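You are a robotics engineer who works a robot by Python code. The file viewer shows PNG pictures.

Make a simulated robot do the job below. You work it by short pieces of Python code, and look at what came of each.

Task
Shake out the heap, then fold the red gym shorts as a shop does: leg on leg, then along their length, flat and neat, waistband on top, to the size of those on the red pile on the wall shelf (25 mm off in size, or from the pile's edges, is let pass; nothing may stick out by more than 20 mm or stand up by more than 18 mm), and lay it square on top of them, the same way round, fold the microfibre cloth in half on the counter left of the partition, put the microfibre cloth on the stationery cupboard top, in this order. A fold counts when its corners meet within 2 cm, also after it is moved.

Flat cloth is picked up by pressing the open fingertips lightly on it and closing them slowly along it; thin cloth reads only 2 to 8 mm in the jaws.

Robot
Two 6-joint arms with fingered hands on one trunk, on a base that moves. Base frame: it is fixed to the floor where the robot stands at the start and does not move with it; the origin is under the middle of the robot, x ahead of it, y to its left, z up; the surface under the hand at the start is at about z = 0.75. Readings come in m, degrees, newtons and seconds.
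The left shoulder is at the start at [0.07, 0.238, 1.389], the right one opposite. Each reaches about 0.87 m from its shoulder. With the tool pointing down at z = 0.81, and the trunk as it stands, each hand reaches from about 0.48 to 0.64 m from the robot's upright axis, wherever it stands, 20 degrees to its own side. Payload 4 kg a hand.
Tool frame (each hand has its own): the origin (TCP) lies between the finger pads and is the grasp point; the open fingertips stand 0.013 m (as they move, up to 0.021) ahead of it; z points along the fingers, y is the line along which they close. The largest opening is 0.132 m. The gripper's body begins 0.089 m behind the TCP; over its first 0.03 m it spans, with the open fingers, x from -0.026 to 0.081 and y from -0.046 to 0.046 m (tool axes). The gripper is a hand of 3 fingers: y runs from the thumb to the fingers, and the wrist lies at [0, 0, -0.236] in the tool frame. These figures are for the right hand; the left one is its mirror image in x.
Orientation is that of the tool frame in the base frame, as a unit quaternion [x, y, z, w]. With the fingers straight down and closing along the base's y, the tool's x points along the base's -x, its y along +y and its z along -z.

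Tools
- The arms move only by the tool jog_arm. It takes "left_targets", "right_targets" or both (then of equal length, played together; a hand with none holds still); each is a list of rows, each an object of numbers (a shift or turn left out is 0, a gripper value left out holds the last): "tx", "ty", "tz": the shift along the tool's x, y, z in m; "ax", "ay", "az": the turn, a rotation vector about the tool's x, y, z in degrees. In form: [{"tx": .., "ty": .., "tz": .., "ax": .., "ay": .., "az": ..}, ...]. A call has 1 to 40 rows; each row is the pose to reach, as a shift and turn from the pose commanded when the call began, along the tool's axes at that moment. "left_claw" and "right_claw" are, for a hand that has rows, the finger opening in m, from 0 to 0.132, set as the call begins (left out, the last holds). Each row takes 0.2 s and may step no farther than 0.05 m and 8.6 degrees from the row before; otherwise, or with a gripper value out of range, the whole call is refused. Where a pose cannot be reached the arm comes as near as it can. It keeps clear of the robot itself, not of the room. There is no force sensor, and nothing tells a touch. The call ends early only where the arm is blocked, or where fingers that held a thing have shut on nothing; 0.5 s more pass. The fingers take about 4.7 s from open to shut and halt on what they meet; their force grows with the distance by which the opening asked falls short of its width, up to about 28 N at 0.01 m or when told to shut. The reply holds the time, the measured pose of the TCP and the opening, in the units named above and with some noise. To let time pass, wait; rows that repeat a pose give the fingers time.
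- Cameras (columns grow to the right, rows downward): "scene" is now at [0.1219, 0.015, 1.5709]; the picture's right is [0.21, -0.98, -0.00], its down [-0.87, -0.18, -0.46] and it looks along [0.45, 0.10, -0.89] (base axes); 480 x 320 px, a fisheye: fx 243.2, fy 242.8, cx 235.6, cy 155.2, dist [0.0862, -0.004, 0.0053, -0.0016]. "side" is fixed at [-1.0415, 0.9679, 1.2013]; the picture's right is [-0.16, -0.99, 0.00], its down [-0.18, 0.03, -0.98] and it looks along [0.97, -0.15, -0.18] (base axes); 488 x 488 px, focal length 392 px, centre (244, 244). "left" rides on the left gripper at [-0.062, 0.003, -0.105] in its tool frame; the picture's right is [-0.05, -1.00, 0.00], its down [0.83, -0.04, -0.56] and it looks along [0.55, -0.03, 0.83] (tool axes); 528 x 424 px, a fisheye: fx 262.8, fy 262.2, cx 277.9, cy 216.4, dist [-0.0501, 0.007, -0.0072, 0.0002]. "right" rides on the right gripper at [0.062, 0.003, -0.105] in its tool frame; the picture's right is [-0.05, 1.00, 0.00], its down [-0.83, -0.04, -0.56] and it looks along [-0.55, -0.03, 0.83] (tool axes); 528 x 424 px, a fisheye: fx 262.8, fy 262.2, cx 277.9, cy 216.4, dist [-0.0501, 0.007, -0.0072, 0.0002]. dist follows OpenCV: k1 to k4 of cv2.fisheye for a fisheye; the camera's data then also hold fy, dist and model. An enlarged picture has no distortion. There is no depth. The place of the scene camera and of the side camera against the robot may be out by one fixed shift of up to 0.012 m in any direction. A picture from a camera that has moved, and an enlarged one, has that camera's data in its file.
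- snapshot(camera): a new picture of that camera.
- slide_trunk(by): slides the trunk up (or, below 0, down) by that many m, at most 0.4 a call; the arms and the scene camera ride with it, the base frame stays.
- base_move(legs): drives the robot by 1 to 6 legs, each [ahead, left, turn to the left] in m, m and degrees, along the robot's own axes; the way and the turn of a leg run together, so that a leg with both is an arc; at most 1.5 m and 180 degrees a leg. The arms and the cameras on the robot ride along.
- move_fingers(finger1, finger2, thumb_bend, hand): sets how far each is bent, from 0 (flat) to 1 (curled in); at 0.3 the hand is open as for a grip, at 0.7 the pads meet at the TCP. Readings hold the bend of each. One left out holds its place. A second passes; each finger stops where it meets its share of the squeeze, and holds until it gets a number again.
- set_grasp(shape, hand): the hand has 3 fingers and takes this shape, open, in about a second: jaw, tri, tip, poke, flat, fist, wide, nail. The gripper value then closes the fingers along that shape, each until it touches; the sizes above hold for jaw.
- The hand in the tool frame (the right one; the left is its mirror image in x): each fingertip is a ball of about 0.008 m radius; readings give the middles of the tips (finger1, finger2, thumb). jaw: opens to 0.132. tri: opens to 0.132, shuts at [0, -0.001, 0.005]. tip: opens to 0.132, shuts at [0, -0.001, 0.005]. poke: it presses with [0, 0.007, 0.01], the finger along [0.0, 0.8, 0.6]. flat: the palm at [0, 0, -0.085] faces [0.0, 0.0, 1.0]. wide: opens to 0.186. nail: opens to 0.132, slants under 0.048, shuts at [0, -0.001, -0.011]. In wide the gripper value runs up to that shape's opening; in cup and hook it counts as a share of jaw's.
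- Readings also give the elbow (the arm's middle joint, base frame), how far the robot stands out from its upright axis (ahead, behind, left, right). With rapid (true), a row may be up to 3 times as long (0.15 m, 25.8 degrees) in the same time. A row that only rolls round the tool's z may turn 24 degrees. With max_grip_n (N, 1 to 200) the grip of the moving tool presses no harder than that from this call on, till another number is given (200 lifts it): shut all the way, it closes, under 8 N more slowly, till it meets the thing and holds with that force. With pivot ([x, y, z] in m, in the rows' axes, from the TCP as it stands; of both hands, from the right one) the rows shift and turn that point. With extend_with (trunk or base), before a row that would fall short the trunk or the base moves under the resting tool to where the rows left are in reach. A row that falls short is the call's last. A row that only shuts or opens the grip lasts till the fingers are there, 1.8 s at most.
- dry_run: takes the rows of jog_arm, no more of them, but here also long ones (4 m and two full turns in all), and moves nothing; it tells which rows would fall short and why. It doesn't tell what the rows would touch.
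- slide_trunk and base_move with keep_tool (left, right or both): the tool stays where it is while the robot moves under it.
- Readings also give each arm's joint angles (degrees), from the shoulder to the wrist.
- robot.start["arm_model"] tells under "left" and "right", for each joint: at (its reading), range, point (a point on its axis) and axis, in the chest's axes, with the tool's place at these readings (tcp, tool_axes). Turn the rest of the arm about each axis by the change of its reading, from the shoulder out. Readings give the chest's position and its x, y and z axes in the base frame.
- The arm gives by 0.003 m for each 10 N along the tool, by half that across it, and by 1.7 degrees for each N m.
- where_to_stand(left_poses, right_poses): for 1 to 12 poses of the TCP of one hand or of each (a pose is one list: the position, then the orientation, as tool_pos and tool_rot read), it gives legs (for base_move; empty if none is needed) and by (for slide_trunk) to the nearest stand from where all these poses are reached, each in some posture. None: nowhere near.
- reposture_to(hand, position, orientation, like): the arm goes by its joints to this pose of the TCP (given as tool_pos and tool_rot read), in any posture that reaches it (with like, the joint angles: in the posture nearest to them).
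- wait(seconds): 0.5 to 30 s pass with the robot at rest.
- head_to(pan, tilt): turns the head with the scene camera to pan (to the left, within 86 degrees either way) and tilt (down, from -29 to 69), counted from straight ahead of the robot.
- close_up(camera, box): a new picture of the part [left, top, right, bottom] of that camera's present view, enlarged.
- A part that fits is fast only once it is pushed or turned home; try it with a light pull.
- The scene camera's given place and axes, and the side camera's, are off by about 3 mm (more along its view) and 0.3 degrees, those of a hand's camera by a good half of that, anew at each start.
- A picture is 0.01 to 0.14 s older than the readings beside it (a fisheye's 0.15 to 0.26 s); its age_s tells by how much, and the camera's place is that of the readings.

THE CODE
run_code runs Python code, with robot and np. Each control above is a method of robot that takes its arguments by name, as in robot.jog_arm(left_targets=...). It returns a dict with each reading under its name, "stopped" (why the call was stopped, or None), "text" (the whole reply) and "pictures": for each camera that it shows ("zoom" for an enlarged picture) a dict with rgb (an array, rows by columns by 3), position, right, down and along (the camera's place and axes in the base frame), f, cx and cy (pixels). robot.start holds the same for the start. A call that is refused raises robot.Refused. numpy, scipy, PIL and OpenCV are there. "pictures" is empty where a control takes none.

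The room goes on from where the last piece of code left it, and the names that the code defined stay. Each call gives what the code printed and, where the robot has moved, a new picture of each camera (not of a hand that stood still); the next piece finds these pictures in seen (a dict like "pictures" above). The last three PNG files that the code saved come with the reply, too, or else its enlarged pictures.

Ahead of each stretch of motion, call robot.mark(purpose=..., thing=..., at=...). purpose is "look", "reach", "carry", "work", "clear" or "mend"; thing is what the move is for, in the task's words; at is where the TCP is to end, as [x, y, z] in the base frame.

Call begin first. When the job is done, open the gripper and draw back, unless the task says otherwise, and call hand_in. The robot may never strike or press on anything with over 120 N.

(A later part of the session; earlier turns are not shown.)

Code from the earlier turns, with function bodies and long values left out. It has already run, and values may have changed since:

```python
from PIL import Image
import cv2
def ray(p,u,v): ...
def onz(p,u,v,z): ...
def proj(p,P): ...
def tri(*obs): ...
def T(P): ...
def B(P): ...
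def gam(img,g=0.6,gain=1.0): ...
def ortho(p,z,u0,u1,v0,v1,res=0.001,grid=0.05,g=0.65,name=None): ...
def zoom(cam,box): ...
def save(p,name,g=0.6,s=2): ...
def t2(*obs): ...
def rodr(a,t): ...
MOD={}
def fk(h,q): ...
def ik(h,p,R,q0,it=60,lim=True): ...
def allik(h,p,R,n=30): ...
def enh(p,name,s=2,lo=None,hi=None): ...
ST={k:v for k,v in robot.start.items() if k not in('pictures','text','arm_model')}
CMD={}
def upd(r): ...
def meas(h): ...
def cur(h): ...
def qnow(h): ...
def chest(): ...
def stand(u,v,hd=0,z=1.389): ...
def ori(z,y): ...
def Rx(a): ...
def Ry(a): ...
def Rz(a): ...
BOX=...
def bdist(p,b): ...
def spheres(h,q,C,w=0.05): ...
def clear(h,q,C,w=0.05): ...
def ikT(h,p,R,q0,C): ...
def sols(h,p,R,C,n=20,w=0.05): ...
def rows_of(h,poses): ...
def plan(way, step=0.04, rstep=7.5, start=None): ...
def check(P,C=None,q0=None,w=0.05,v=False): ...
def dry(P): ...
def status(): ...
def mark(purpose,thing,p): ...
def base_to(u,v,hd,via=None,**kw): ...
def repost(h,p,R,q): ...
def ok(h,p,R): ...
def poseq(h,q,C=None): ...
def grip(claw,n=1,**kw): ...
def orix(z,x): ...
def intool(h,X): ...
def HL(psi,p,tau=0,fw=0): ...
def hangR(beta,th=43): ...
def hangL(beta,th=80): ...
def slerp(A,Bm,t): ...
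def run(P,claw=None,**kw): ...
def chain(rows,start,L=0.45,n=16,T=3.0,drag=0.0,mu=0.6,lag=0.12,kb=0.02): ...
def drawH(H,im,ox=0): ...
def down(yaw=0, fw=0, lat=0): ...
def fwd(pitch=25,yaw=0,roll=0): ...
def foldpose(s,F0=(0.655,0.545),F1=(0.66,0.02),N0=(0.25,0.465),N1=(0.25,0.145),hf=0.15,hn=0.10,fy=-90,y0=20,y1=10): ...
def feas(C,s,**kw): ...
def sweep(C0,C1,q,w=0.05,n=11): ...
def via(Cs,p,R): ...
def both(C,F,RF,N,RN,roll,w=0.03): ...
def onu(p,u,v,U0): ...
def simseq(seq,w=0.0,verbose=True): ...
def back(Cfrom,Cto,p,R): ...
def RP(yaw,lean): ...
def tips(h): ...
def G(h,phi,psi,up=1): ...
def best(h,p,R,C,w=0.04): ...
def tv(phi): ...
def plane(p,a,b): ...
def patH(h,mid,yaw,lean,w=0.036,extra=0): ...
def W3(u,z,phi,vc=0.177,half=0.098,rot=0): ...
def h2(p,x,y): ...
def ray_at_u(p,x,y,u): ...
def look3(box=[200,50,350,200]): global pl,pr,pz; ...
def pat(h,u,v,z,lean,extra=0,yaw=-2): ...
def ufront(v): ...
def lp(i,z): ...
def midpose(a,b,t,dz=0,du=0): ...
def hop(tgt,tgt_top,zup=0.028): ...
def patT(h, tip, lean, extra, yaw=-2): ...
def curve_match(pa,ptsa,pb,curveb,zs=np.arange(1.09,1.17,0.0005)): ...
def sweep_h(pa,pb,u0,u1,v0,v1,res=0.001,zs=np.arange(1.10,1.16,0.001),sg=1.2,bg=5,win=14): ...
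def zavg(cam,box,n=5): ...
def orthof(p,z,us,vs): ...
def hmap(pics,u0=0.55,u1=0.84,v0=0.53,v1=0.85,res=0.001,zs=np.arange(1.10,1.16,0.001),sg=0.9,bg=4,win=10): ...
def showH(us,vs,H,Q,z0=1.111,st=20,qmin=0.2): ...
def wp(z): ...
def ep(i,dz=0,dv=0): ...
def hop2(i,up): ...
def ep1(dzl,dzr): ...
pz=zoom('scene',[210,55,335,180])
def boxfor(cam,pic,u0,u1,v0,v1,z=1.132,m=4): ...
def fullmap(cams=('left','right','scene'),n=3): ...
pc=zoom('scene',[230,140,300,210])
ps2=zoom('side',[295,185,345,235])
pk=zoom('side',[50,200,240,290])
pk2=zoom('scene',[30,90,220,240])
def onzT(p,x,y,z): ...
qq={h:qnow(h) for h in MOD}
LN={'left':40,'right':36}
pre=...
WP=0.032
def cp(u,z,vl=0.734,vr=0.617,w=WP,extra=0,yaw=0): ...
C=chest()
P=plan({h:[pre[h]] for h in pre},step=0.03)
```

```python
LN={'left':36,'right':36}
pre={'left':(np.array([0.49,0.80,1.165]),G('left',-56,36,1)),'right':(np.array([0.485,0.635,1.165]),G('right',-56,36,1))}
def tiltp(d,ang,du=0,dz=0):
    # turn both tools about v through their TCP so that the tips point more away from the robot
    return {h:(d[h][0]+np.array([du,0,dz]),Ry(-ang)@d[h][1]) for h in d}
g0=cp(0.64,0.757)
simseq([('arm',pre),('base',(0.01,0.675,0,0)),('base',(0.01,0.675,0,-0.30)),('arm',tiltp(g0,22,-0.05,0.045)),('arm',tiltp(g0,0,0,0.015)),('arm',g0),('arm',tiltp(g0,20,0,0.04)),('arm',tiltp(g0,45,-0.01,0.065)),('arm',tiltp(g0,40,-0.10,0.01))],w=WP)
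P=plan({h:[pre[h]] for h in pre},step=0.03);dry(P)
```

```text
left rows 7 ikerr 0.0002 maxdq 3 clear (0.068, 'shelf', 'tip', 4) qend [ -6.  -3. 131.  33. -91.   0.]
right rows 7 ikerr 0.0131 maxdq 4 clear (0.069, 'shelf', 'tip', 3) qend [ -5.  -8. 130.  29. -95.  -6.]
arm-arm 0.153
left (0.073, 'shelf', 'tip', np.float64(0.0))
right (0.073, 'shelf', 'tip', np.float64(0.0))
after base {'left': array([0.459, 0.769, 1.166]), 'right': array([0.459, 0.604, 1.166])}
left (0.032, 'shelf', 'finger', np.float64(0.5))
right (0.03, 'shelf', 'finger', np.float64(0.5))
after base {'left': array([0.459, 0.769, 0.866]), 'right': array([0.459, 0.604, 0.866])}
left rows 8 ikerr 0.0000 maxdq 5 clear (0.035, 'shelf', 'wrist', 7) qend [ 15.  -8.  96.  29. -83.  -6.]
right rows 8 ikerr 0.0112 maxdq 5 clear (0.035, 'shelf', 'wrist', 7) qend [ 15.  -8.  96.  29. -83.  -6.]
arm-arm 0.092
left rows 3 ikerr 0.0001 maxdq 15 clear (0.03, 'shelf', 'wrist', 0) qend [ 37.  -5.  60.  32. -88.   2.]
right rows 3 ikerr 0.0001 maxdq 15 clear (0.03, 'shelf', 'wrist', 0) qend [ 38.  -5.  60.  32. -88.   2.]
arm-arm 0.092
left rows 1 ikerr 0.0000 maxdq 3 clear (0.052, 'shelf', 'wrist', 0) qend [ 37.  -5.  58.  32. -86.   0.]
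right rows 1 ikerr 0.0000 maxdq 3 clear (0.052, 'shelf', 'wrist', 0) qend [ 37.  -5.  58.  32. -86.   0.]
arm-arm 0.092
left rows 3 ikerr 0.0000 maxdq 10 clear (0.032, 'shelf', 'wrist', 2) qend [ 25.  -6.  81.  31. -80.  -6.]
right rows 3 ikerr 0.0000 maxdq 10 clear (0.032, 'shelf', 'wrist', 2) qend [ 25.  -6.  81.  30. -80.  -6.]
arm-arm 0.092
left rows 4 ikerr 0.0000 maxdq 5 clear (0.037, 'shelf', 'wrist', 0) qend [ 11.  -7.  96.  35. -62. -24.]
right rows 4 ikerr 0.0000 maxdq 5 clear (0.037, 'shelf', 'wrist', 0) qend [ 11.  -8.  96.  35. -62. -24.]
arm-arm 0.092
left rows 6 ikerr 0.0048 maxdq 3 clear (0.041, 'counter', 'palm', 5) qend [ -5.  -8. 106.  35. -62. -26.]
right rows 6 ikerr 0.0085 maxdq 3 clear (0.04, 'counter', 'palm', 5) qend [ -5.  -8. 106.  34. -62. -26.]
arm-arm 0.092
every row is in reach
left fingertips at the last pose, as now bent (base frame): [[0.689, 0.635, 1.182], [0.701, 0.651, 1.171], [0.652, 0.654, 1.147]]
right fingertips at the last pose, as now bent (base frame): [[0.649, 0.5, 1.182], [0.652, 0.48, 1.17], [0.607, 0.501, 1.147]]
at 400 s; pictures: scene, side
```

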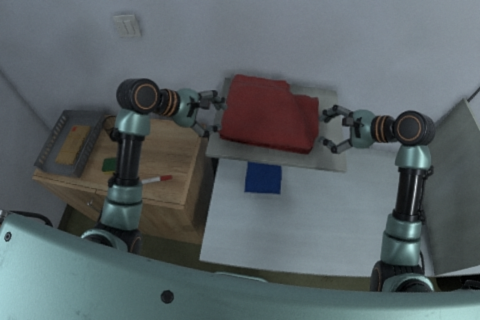

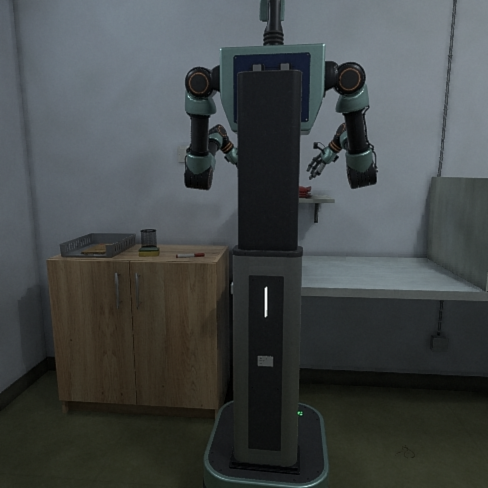

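```python
LN={'left':40,'right':40}
pre={'left':(np.array([0.495,0.805,1.15]),G('left',-35,40,1)),'right':(np.array([0.49,0.615,1.15]),G('right',-35,40,1))}
for h in pre:
    p,R=pre[h];s=1 if h=='right' else -1
    print(h,'cam',np.round(p+R@[0.062*s,0.003,-0.105],3),'axis',np.round(R@[-0.55*s,-0.03,0.83],2))
g0=cp(0.64,0.757)
simseq([('arm',pre),('base',(0.01,0.675,0,0)),('base',(0.01,0.675,0,-0.30)),('arm',tiltp(g0,22,-0.05,0.045)),('arm',tiltp(g0,0,0,0.02)),('arm',g0),('arm',tiltp(g0,20,0,0.04)),('arm',tiltp(g0,45,-0.01,0.065)),('arm',tiltp(g0,40,-0.10,0.01))],w=WP)
P=plan({h:[pre[h]] for h in pre},step=0.03);dry(P)
```

```text
left cam [0.398 0.825 1.221] axis [ 0.79 -0.11 -0.59]
right cam [0.393 0.595 1.221] axis [ 0.79  0.11 -0.59]
left rows 6 ikerr 0.0000 maxdq 7 clear (0.049, 'shelf', 'tip', 4) qend [-19.   4. 128.  47. -61. -21.]
right rows 6 ikerr 0.0000 maxdq 7 clear (0.051, 'shelf', 'tip', 4) qend [-17.   3. 127.  49. -64. -24.]
arm-arm 0.169
left (0.05, 'shelf', 'tip', np.float64(0.0))
right (0.053, 'shelf', 'tip', np.float64(0.0))
after base {'left': array([0.463, 0.775, 1.151]), 'right': array([0.464, 0.584, 1.151])}
left (0.032, 'shelf', 'tip', np.float64(0.3))
right (0.031, 'shelf', 'tip', np.float64(0.3))
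after base {'left': array([0.463, 0.775, 0.851]), 'right': array([0.464, 0.584, 0.851])}
left rows 7 ikerr 0.0000 maxdq 6 clear (0.045, 'shelf', 'wrist', 6) qend [ 15.  -5.  94.  36. -81.  -8.]
right rows 7 ikerr 0.0000 maxdq 6 clear (0.043, 'shelf', 'wrist', 6) qend [ 15.  -5.  94.  35. -81.  -8.]
arm-arm 0.092
left rows 3 ikerr 0.0001 maxdq 14 clear (0.04, 'shelf', 'wrist', 0) qend [ 37.  -3.  60.  37. -88.   0.]
right rows 3 ikerr 0.0001 maxdq 14 clear (0.038, 'shelf', 'wrist', 0) qend [ 37.  -3.  60.  37. -88.   0.]
arm-arm 0.092
left rows 1 ikerr 0.0000 maxdq 4 clear (0.063, 'shelf', 'wrist', 0) qend [ 37.  -3.  56.  37. -85.  -2.]
right rows 1 ikerr 0.0000 maxdq 4 clear (0.062, 'shelf', 'wrist', 0) qend [ 37.  -3.  56.  37. -85.  -2.]
arm-arm 0.092
left rows 3 ikerr 0.0000 maxdq 9 clear (0.044, 'shelf', 'wrist', 2) qend [ 25.  -4.  80.  37. -79.  -9.]
right rows 3 ikerr 0.0000 maxdq 9 clear (0.042, 'shelf', 'wrist', 2) qend [ 25.  -4.  80.  37. -79.  -9.]
arm-arm 0.092
left rows 4 ikerr 0.0000 maxdq 6 clear (0.048, 'shelf', 'wrist', 0) qend [ 11.  -5.  94.  42. -62. -28.]
right rows 4 ikerr 0.0000 maxdq 6 clear (0.046, 'shelf', 'wrist', 0) qend [ 11.  -5.  94.  42. -62. -28.]
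arm-arm 0.092
left rows 6 ikerr 0.0000 maxdq 3 clear (0.037, 'counter', 'palm', 5) qend [ -4.  -6. 103.  42. -62. -29.]
right rows 6 ikerr 0.0000 maxdq 3 clear (0.037, 'counter', 'palm', 5) qend [ -4.  -6. 103.  42. -62. -29.]
arm-arm 0.092
every row is in reach
left fingertips at the last pose, as now bent (base frame): [[0.687, 0.64, 1.174], [0.704, 0.655, 1.165], [0.666, 0.656, 1.126]]
right fingertips at the last pose, as now bent (base frame): [[0.641, 0.482, 1.174], [0.649, 0.461, 1.164], [0.614, 0.478, 1.125]]
at 400 s; pictures: scene, side
```

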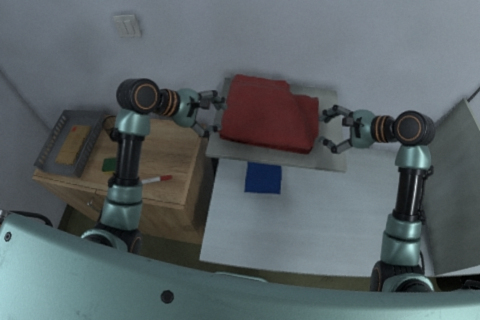

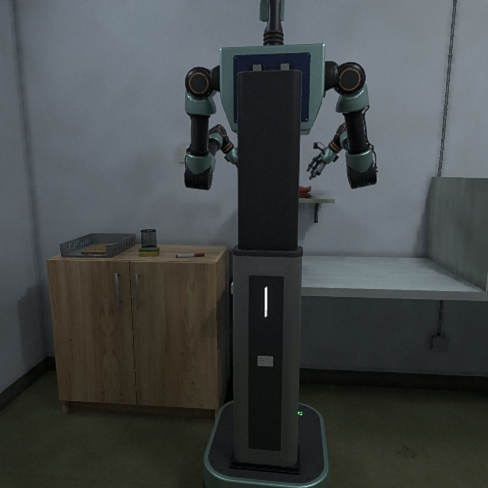

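```python
mark('reach','microfibre cloth',(0.64,0.734,0.765))
run(P,claw={'left':WP,'right':WP})
base_to(0.01,0.675,0);status()
print(min(clear(h,qnow(h),(chest()[0]+np.array([0,0,-d]),chest()[1]),WP) for h in MOD for d in np.linspace(0,0.3,16)))
upd(robot.slide_trunk(by=-0.085));CMD.clear();status()
pl=robot.snapshot(camera='left')['pictures']['left'];pr=robot.snapshot(camera='right')['pictures']['right']
print(T(np.array(pl['position'])),T(np.array(pr['position'])))
```

```text
left p [0.4597 0.7716 1.1509] z [ 0.65 -0.62 -0.44] y [0.57 0.02 0.82] w 0.0312 q [-19.1   3.1 128.7  46.4 -60.9 -21.8] 
right p [0.459  0.5814 1.1513] z [ 0.61  0.66 -0.43] y [0.57 0.02 0.82] w 0.0323 q [-17.3   4.2 127.4  49.5 -63.3 -23.9] 
chest [0.006 0.673 1.489] hd -0.1 t 403.4
(0.038, 'shelf', 'tip')
left p [0.4617 0.7747 1.0655] z [ 0.65 -0.62 -0.44] y [0.57 0.02 0.82] w 0.0312 q [-19.2   3.  128.8  46.3 -61.1 -21.8] 
right p [0.4611 0.5846 1.0666] z [ 0.61  0.66 -0.44] y [0.57 0.02 0.82] w 0.0323 q [-17.3   4.3 127.6  49.5 -63.3 -23.7] 
chest [0.009 0.677 1.404] hd -0.0 t 405.0
[0.3648 0.7916 1.1367] [0.3647 0.5612 1.1384]
at 405 s; pictures: scene, right, left, side
```

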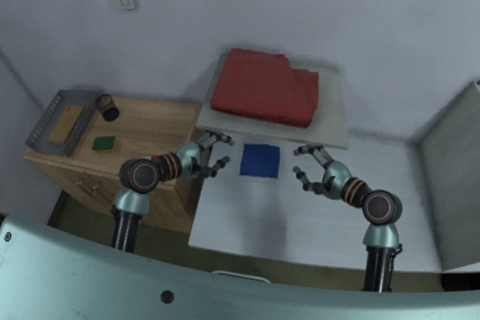

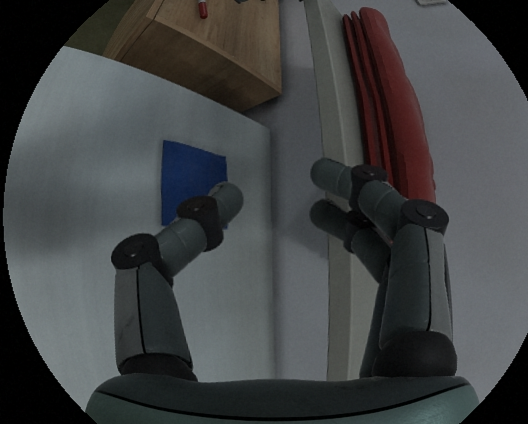

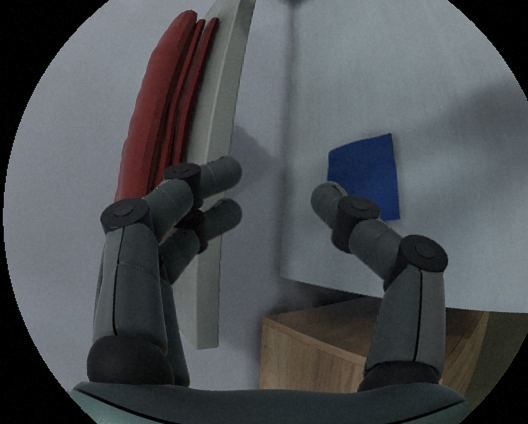

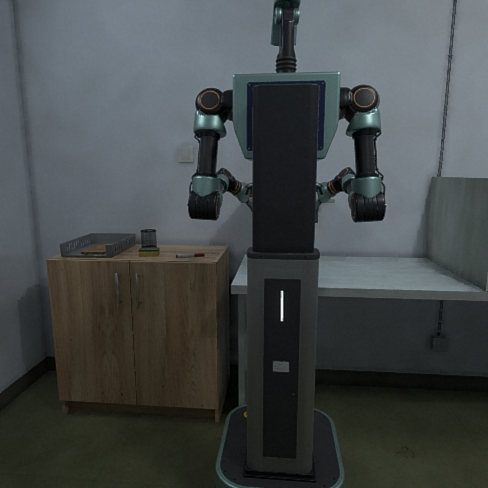

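```python
def vplane(p,u,v0,v1,z0,z1,res=0.00025):
    zs=np.arange(z1,z0,-res);vs=np.arange(v1,v0,-res);ZZ,VV=np.meshgrid(zs,vs,indexing='ij')
    m=proj(p,B(np.stack([np.full_like(ZZ,u),VV,ZZ],-1))).astype(np.float32)
    im=gam(cv2.remap(np.ascontiguousarray(p['rgb']).astype(np.uint8),m[...,0],m[...,1],cv2.INTER_CUBIC),0.6).copy();ov=im.copy()
    for z in np.arange(np.ceil(z0*100)/100,z1,0.01):
        r=int(round((z1-z)/res));cv2.line(ov,(0,r),(im.shape[1],r),(255,255,0),1);cv2.putText(im,'%.2f'%z,(0,r-2),0,0.4,(255,255,0),1)
    for v in np.arange(np.ceil(v0*20)/20,v1,0.05):
        c=int(round((v1-v)/res));cv2.line(ov,(c,0),(c,im.shape[0]),(255,255,0),1);cv2.putText(im,'%.2f'%v,(c,12),0,0.4,(255,255,0),1)
    return cv2.addWeighted(im,0.75,ov,0.25,0)
zl=zavg('left',[90,0,260,230],3);zr=zavg('right',[300,0,470,230],3)
Image.fromarray(np.vstack([vplane(zl,0.58,0.52,0.86,1.06,1.16),vplane(zr,0.58,0.52,0.86,1.06,1.16)])).save('prof.png')
```

```text
at 405 s; pictures: prof.png
```

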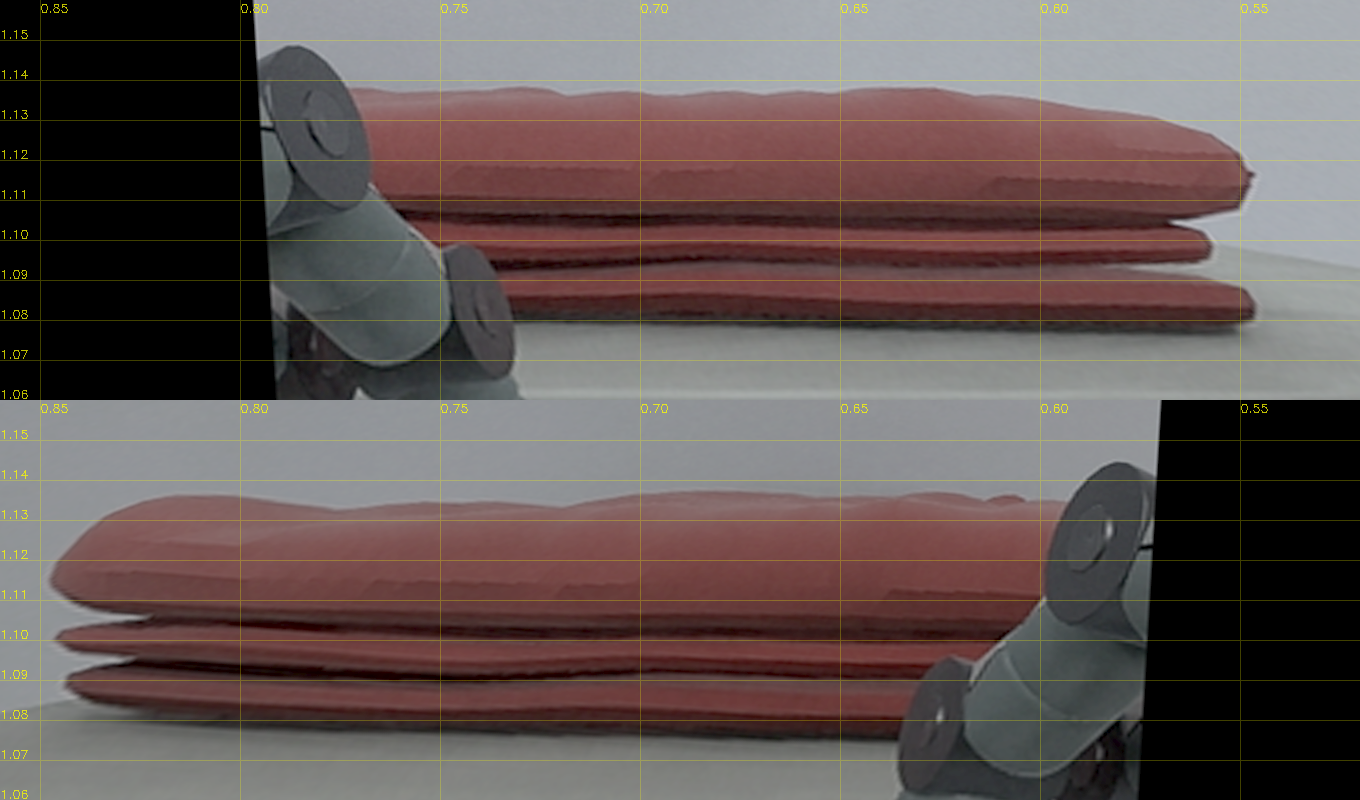

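```python
WT=0.038
def TS(h,tip,yaw=-2.5,al=29,roll=0):
    s=1 if h=='left' else -1;a=np.radians(al)
    R=Rz(yaw)@Ry(roll)@ori([0,-s*np.cos(a),-np.sin(a)],[0,-s*np.sin(a),np.cos(a)])
    return np.array(tip,float)-R@np.array([0,-0.009-WT/2,0.004]),R
def uf(v): return np.interp(v,[0.58,0.70,0.80,0.83],[0.557,0.560,0.566,0.570])+0.013
def row(vl,vr,z,ul=None,ur=None): return {'left':TS('left',(ul or uf(vl+0.02),vl,z)),'right':TS('right',(ur or uf(vr-0.02),vr,z))}
a=row(0.795,0.61,1.165,0.50,0.495)
m={h:midpose(cur(h),a[h],0.6,du=-0.015,dz=0.01) for h in a}
simseq([('arm',m),('arm',a),('arm',row(0.795,0.61,1.16)),('arm',row(0.795,0.61,1.119)),('arm',row(0.75,0.655,1.119)),('arm',row(0.705,0.60,1.119)),('arm',row(0.75,0.665,1.122,0.735,0.72))],w=WT)
```

```text
left rows 6 ikerr 0.0000 maxdq 6 clear (0.035, 'shelf', 'tip', 0) qend [  4.  22. 120.  79. -81. -39.]
right rows 6 ikerr 0.0000 maxdq 5 clear (0.037, 'shelf', 'tip', 0) qend [  4.  11. 122.  68. -87. -37.]
arm-arm 0.133
left rows 4 ikerr 0.0000 maxdq 6 clear (0.062, 'shelf', 'tip', 0) qend [  26.   16.  101.   83. -106.  -56.]
right rows 4 ikerr 0.0000 maxdq 5 clear (0.065, 'shelf', 'tip', 0) qend [  23.    6.  108.   71. -105.  -51.]
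arm-arm 0.116
left rows 5 ikerr 0.0000 maxdq 5 clear (0.069, 'shelf', 'tip', 4) qend [  39.   11.   79.   75. -107.  -67.]
right rows 5 ikerr 0.0000 maxdq 4 clear (0.059, 'pile', 'palm', 4) qend [  34.    4.   88.   68. -103.  -60.]
arm-arm 0.116
left rows 3 ikerr 0.0000 maxdq 2 clear (0.028, 'shelf', 'tip', 2) qend [  36.   10.   75.   73. -105.  -73.]
right rows 3 ikerr 0.0000 maxdq 2 clear (0.019, 'pile', 'palm', 2) qend [  31.    4.   85.   66. -101.  -66.]
arm-arm 0.116
left rows 3 ikerr 0.0000 maxdq 2 clear (0.017, 'pile', 'palm', 2) qend [  35.    5.   78.   68. -104.  -71.]
right rows 3 ikerr 0.0000 maxdq 2 clear (0.017, 'pile', 'palm', 0) qend [  31.   -3.   85.   60. -100.  -65.]
arm-arm 0.026
left rows 3 ikerr 0.0000 maxdq 2 clear (0.017, 'pile', 'palm', 0) qend [  35.   -2.   79.   62. -103.  -69.]
right rows 3 ikerr 0.0000 maxdq 3 clear (0.017, 'pile', 'palm', 0) qend [  31.    5.   85.   68. -101.  -66.]
arm-arm 0.029
left rows 9 ikerr 0.0455 maxdq 14 clear (0.017, 'pile', 'palm', 0) qend [ 66.   3.  25.  60. -94. -92.]
right rows 9 ikerr 0.0140 maxdq 17 clear (0.018, 'pile', 'palm', 2) qend [ 65.  -3.  25.  59. -85. -87.]
arm-arm 0.020
at 405 s; pictures: none, as the robot has not moved
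```

```python
a=row(0.80,0.665,1.160,0.51,0.505)
m={h:midpose(cur(h),a[h],0.6,du=-0.02,dz=0.012) for h in a}
t=row(0.795,0.685,1.152);mi=row(0.795,0.685,1.132);l=row(0.795,0.685,1.120)
P=plan({h:[m[h],a[h],t[h],mi[h],l[h]] for h in a},step=[0.03,0.03,0.03,0.01,0.005],rstep=7)
check(P,w=WT);dry(P)
```

```text
left rows 18 ikerr 0.0001 maxdq 7 clear (0.029, 'shelf', 'tip', 17) qend [  36.   10.   76.   73. -105.  -73.]
right rows 18 ikerr 0.0001 maxdq 6 clear (0.018, 'pile', 'palm', 17) qend [  32.   -8.   84.   55. -100.  -65.]
arm-arm 0.041
every row is in reach
left fingertips at the last pose, as now bent (base frame): [[0.742, 0.603, 1.164], [0.765, 0.596, 1.164], [0.761, 0.623, 1.122]]
right fingertips at the last pose, as now bent (base frame): [[0.722, 0.549, 1.163], [0.745, 0.542, 1.163], [0.726, 0.522, 1.121]]
at 405 s; pictures: scene, side
```

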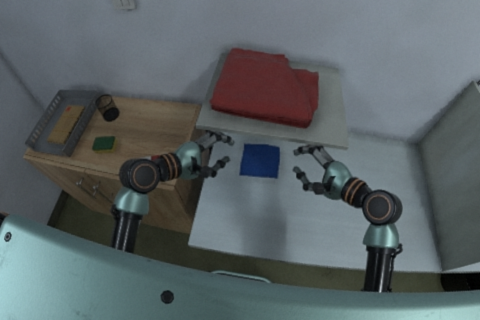

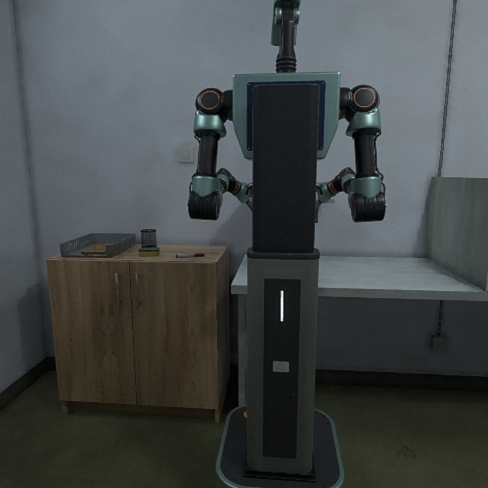

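```python
mark('work','red gym shorts',l['left'][0])
n=len(P['left'])-5
run({h:P[h][:n] for h in P},claw={'left':WT,'right':WT});status()
for h in P: print(h,np.round(tips(h),4))
look3([195,40,345,190])
```

```text
left p [0.5811 0.7849 1.1776] z [-0.04 -0.87 -0.49] y [-0.02 -0.49  0.87] w 0.0369 q [  37.7   10.9   79.9   75.2 -106.7  -67.2] ('err', array([ 0.0006,  0.    , -0.0008]))
right p [0.5738 0.695  1.1765] z [ 0.04  0.87 -0.49] y [0.02 0.49 0.87] w 0.0376 q [  33.3   -7.9   88.    55.6 -102.5  -61.2] ('err', array([ 0.0013, -0.0001, -0.0019]))
chest [0.012 0.677 1.404] hd -0.0 t 408.8
left [[0.5682 0.7669 1.1977]
 [0.5928 0.7657 1.1983]
 [0.5812 0.7947 1.1506]]
right [[0.5625 0.7124 1.1978]
 [0.5866 0.7121 1.1978]
 [0.5735 0.6847 1.1509]]
at 409 s; pictures: scene, right, left, side, z.png, l.png, r.png
```

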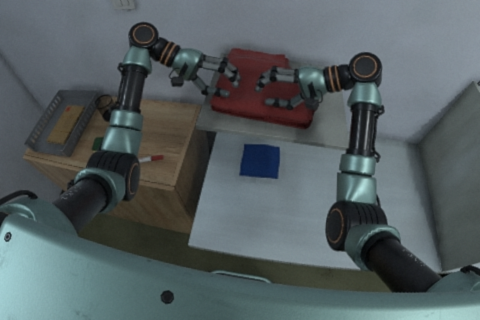

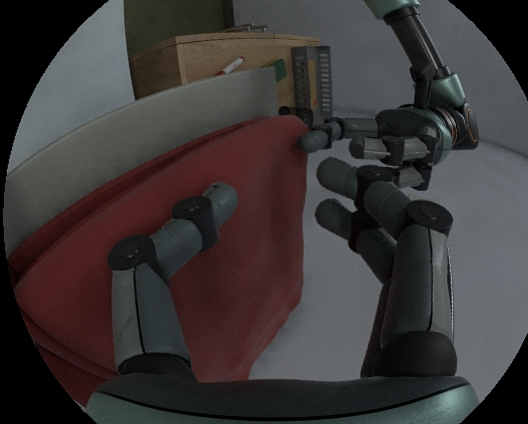

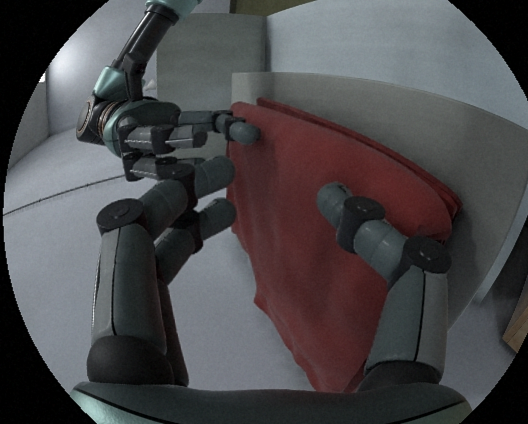

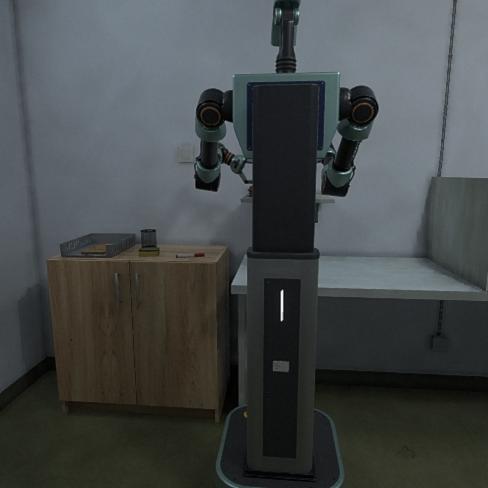

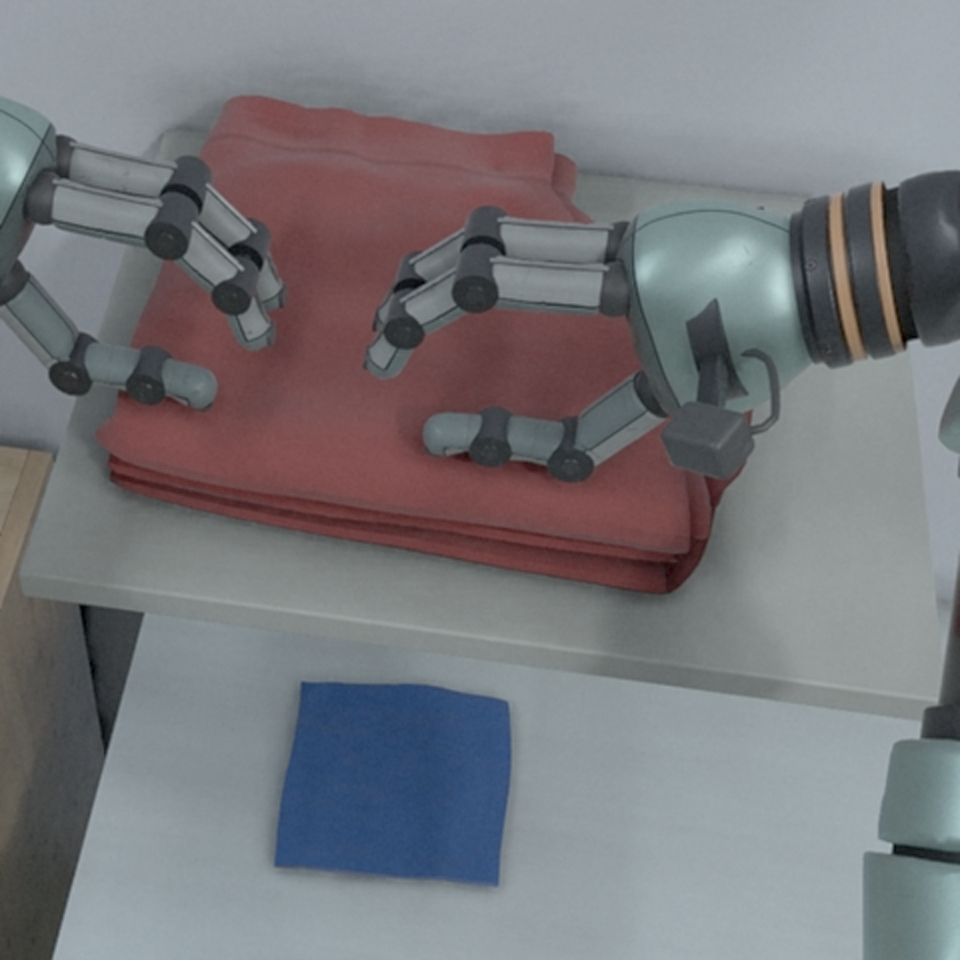

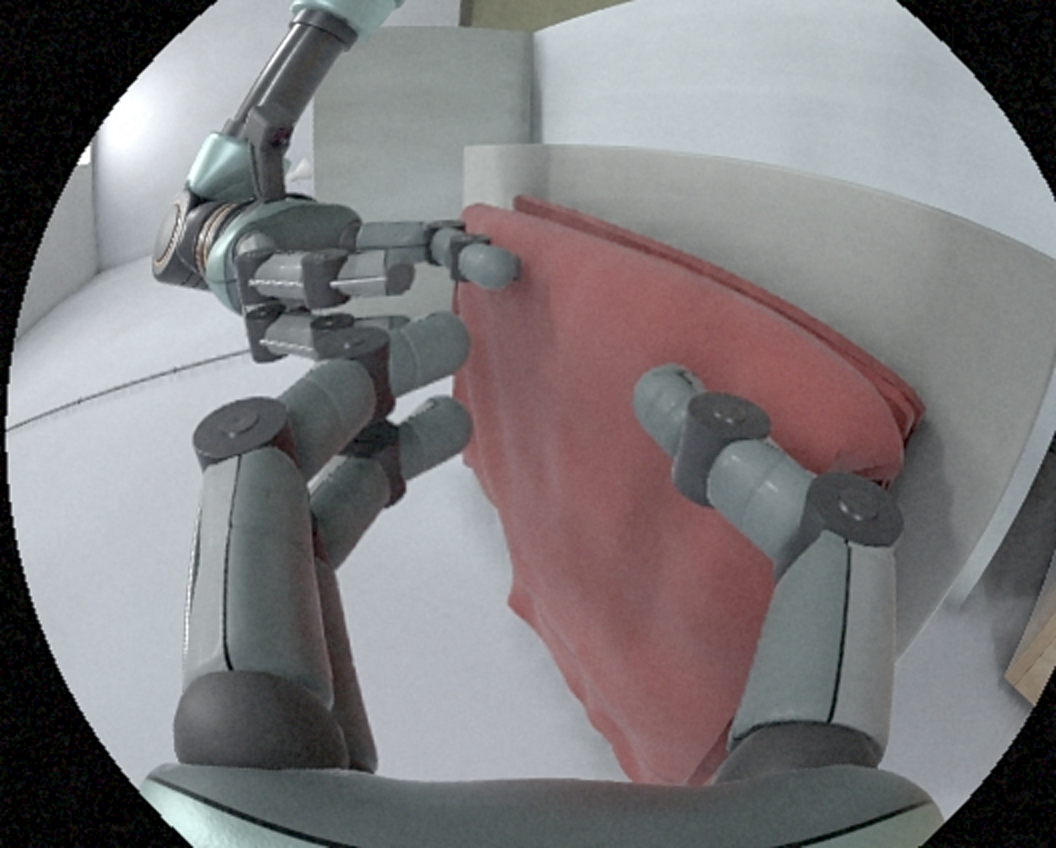

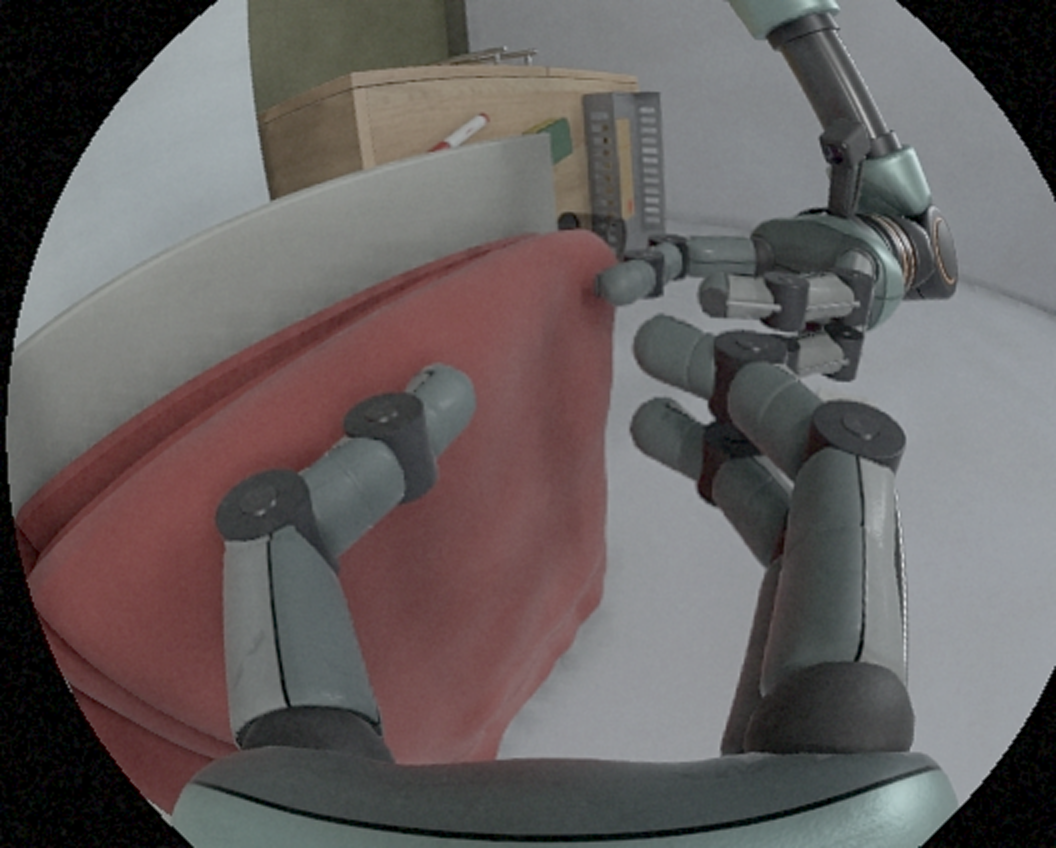

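```python
print('k2',t2(h2(pz,570,463),h2(pr,259,505)),'k1',t2(h2(pz,490,450),h2(pr,385,415)))
print('k2L',t2(h2(pz,70,377),h2(pl,858,505)),'k1L',t2(h2(pz,146,388),h2(pl,729,413)))
mi=row(0.795,0.685,1.134);l=row(0.795,0.685,1.122)
P=plan({h:[mi[h],l[h]] for h in l},step=[0.01,0.005])
run(P);status()
for h in P: print(h,np.round(tips(h),4),ST[h+'_bend'])
look3([195,40,345,190])
```

```text
k2 (array([0.5588, 0.6295, 1.1586]), [0.0004, 0.0004]) k1 (array([0.5621, 0.6627, 1.157 ]), [0.0003, 0.0003])
k2L (array([0.5784, 0.8487, 1.1509]), [0.0015, 0.0015]) k1L (array([0.5765, 0.8137, 1.1524]), [0.0011, 0.0011])
left p [0.5808 0.7847 1.1483] z [-0.04 -0.87 -0.49] y [-0.02 -0.49  0.87] w 0.0365 q [  35.9   10.5   77.4   73.6 -105.2  -71.4] ('err', array([ 0.0002, -0.0002, -0.0001]))
right p [0.5739 0.6948 1.1482] z [ 0.04  0.87 -0.49] y [0.02 0.49 0.87] w 0.0369 q [  31.4   -7.6   85.6   55.  -100.4  -65. ] ('err', array([ 0.0013, -0.0003, -0.0002]))
chest [0.01  0.678 1.404] hd -0.0 t 410.3
left [[0.5678 0.7666 1.1684]
 [0.5924 0.7656 1.169 ]
 [0.5808 0.7948 1.1227]] [0.58, 0.58, 0.59]
right [[0.5626 0.7122 1.1694]
 [0.5867 0.7119 1.1695]
 [0.5732 0.685  1.1226]] [0.59, 0.59, 0.59]
at 411 s; pictures: scene, right, left, side, z.png, l.png, r.png
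```

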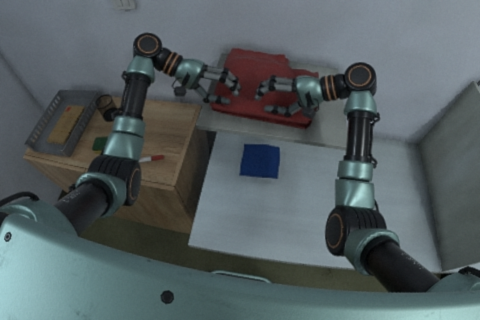

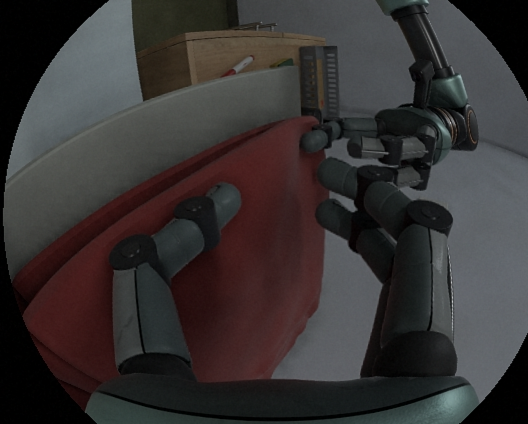

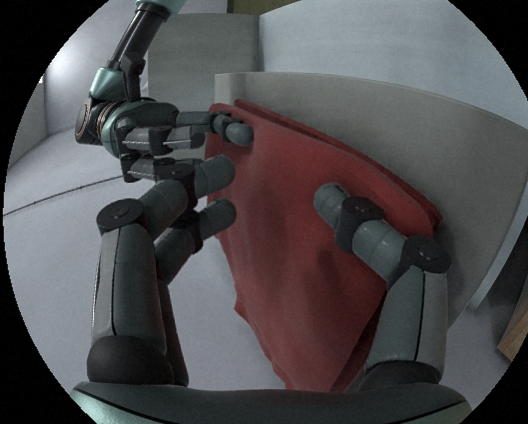

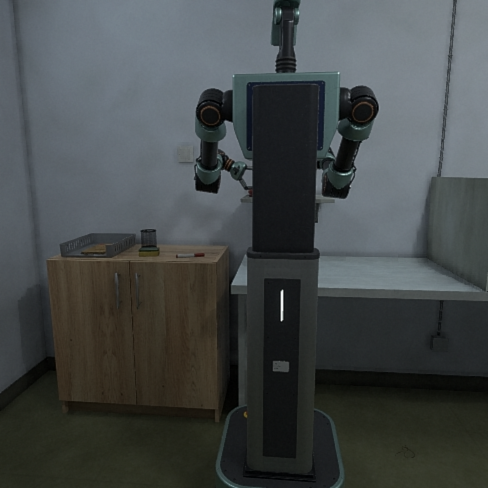

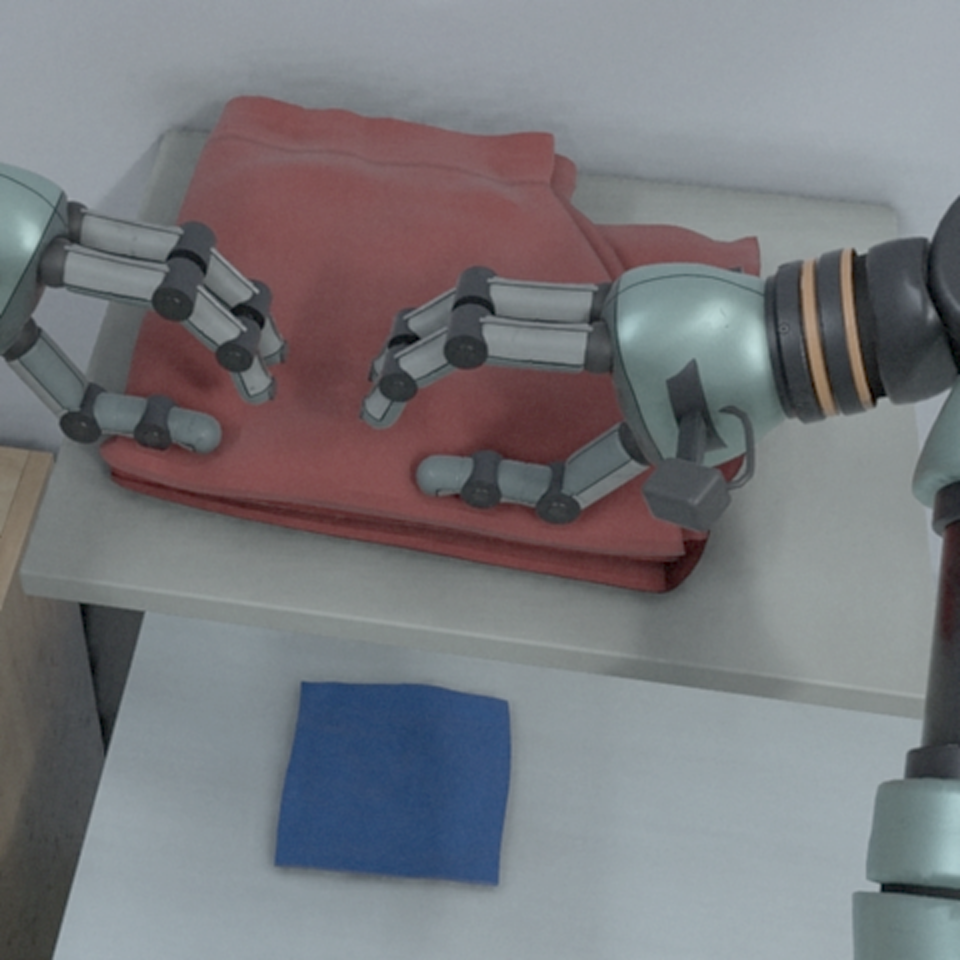

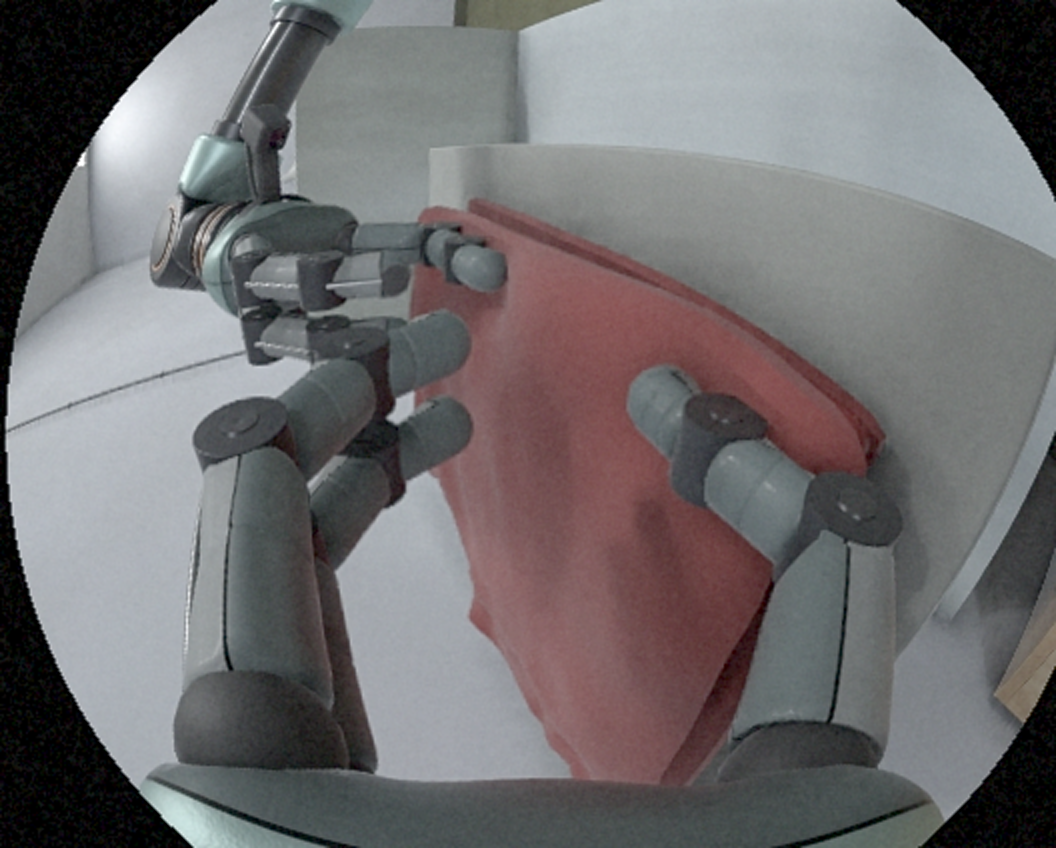

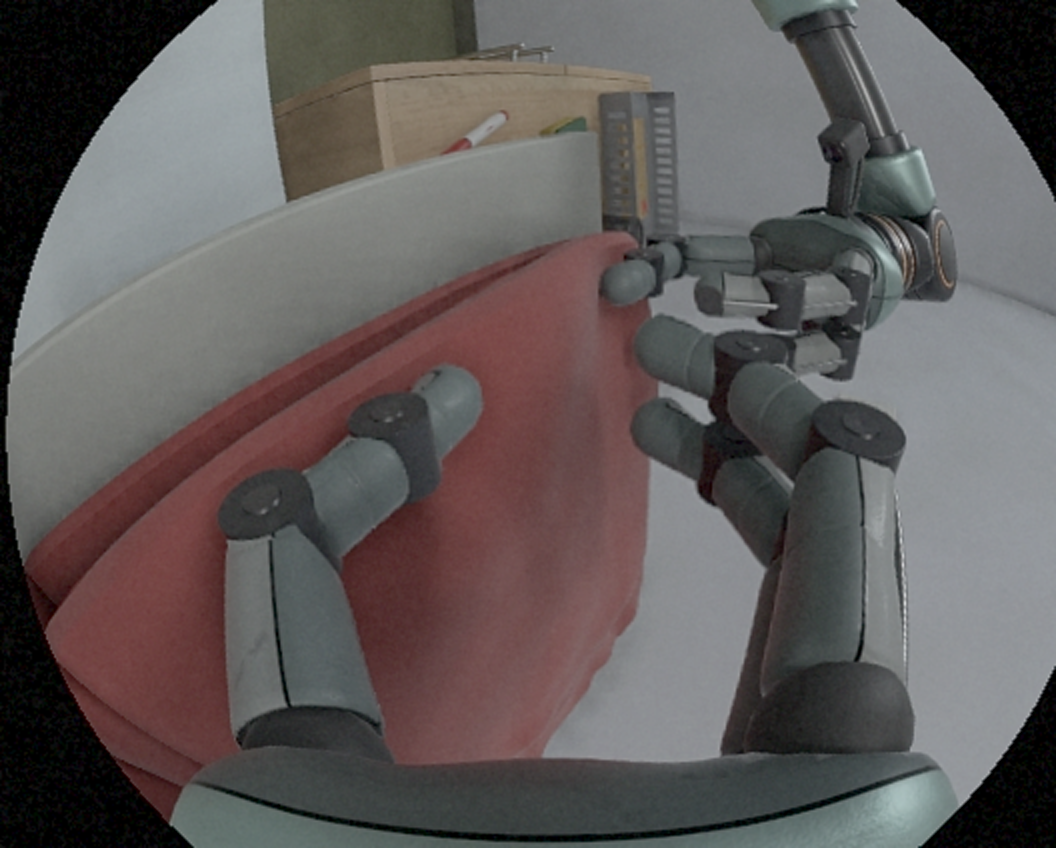

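```python
l=row(0.795,0.685,1.117)
run(plan({h:[l[h]] for h in l},step=0.003));status()
for h in P: print(h,np.round(tips(h),4),ST[h+'_bend'])
pz=zoom('scene',[195,40,345,190]);save(pz,'z.png')
ps=zoom('side',[228,175,268,215]);save(ps,'s.png')
```

```text
left p [0.5803 0.785  1.1437] z [-0.04 -0.87 -0.49] y [-0.02 -0.49  0.87] w 0.0376 q [  35.6   10.5   77.1   73.5 -104.9  -72.1] ('err', array([-0.0003,  0.0001,  0.0003]))
right p [0.5739 0.6948 1.1438] z [ 0.04  0.87 -0.49] y [0.02 0.49 0.87] w 0.038 q [  31.1   -7.6   85.2   54.9 -100.   -65.6] ('err', array([ 0.0013, -0.0003,  0.0004]))
chest [0.01  0.677 1.404] hd -0.0 t 411.6
left [[0.5674 0.7669 1.1638]
 [0.5919 0.7658 1.1644]
 [0.5803 0.7951 1.1181]] [0.58, 0.58, 0.58]
right [[0.5626 0.7123 1.165 ]
 [0.5867 0.712  1.1651]
 [0.5733 0.6849 1.1168]] [0.59, 0.59, 0.58]
at 412 s; pictures: scene, right, left, side, z.png, s.png
```

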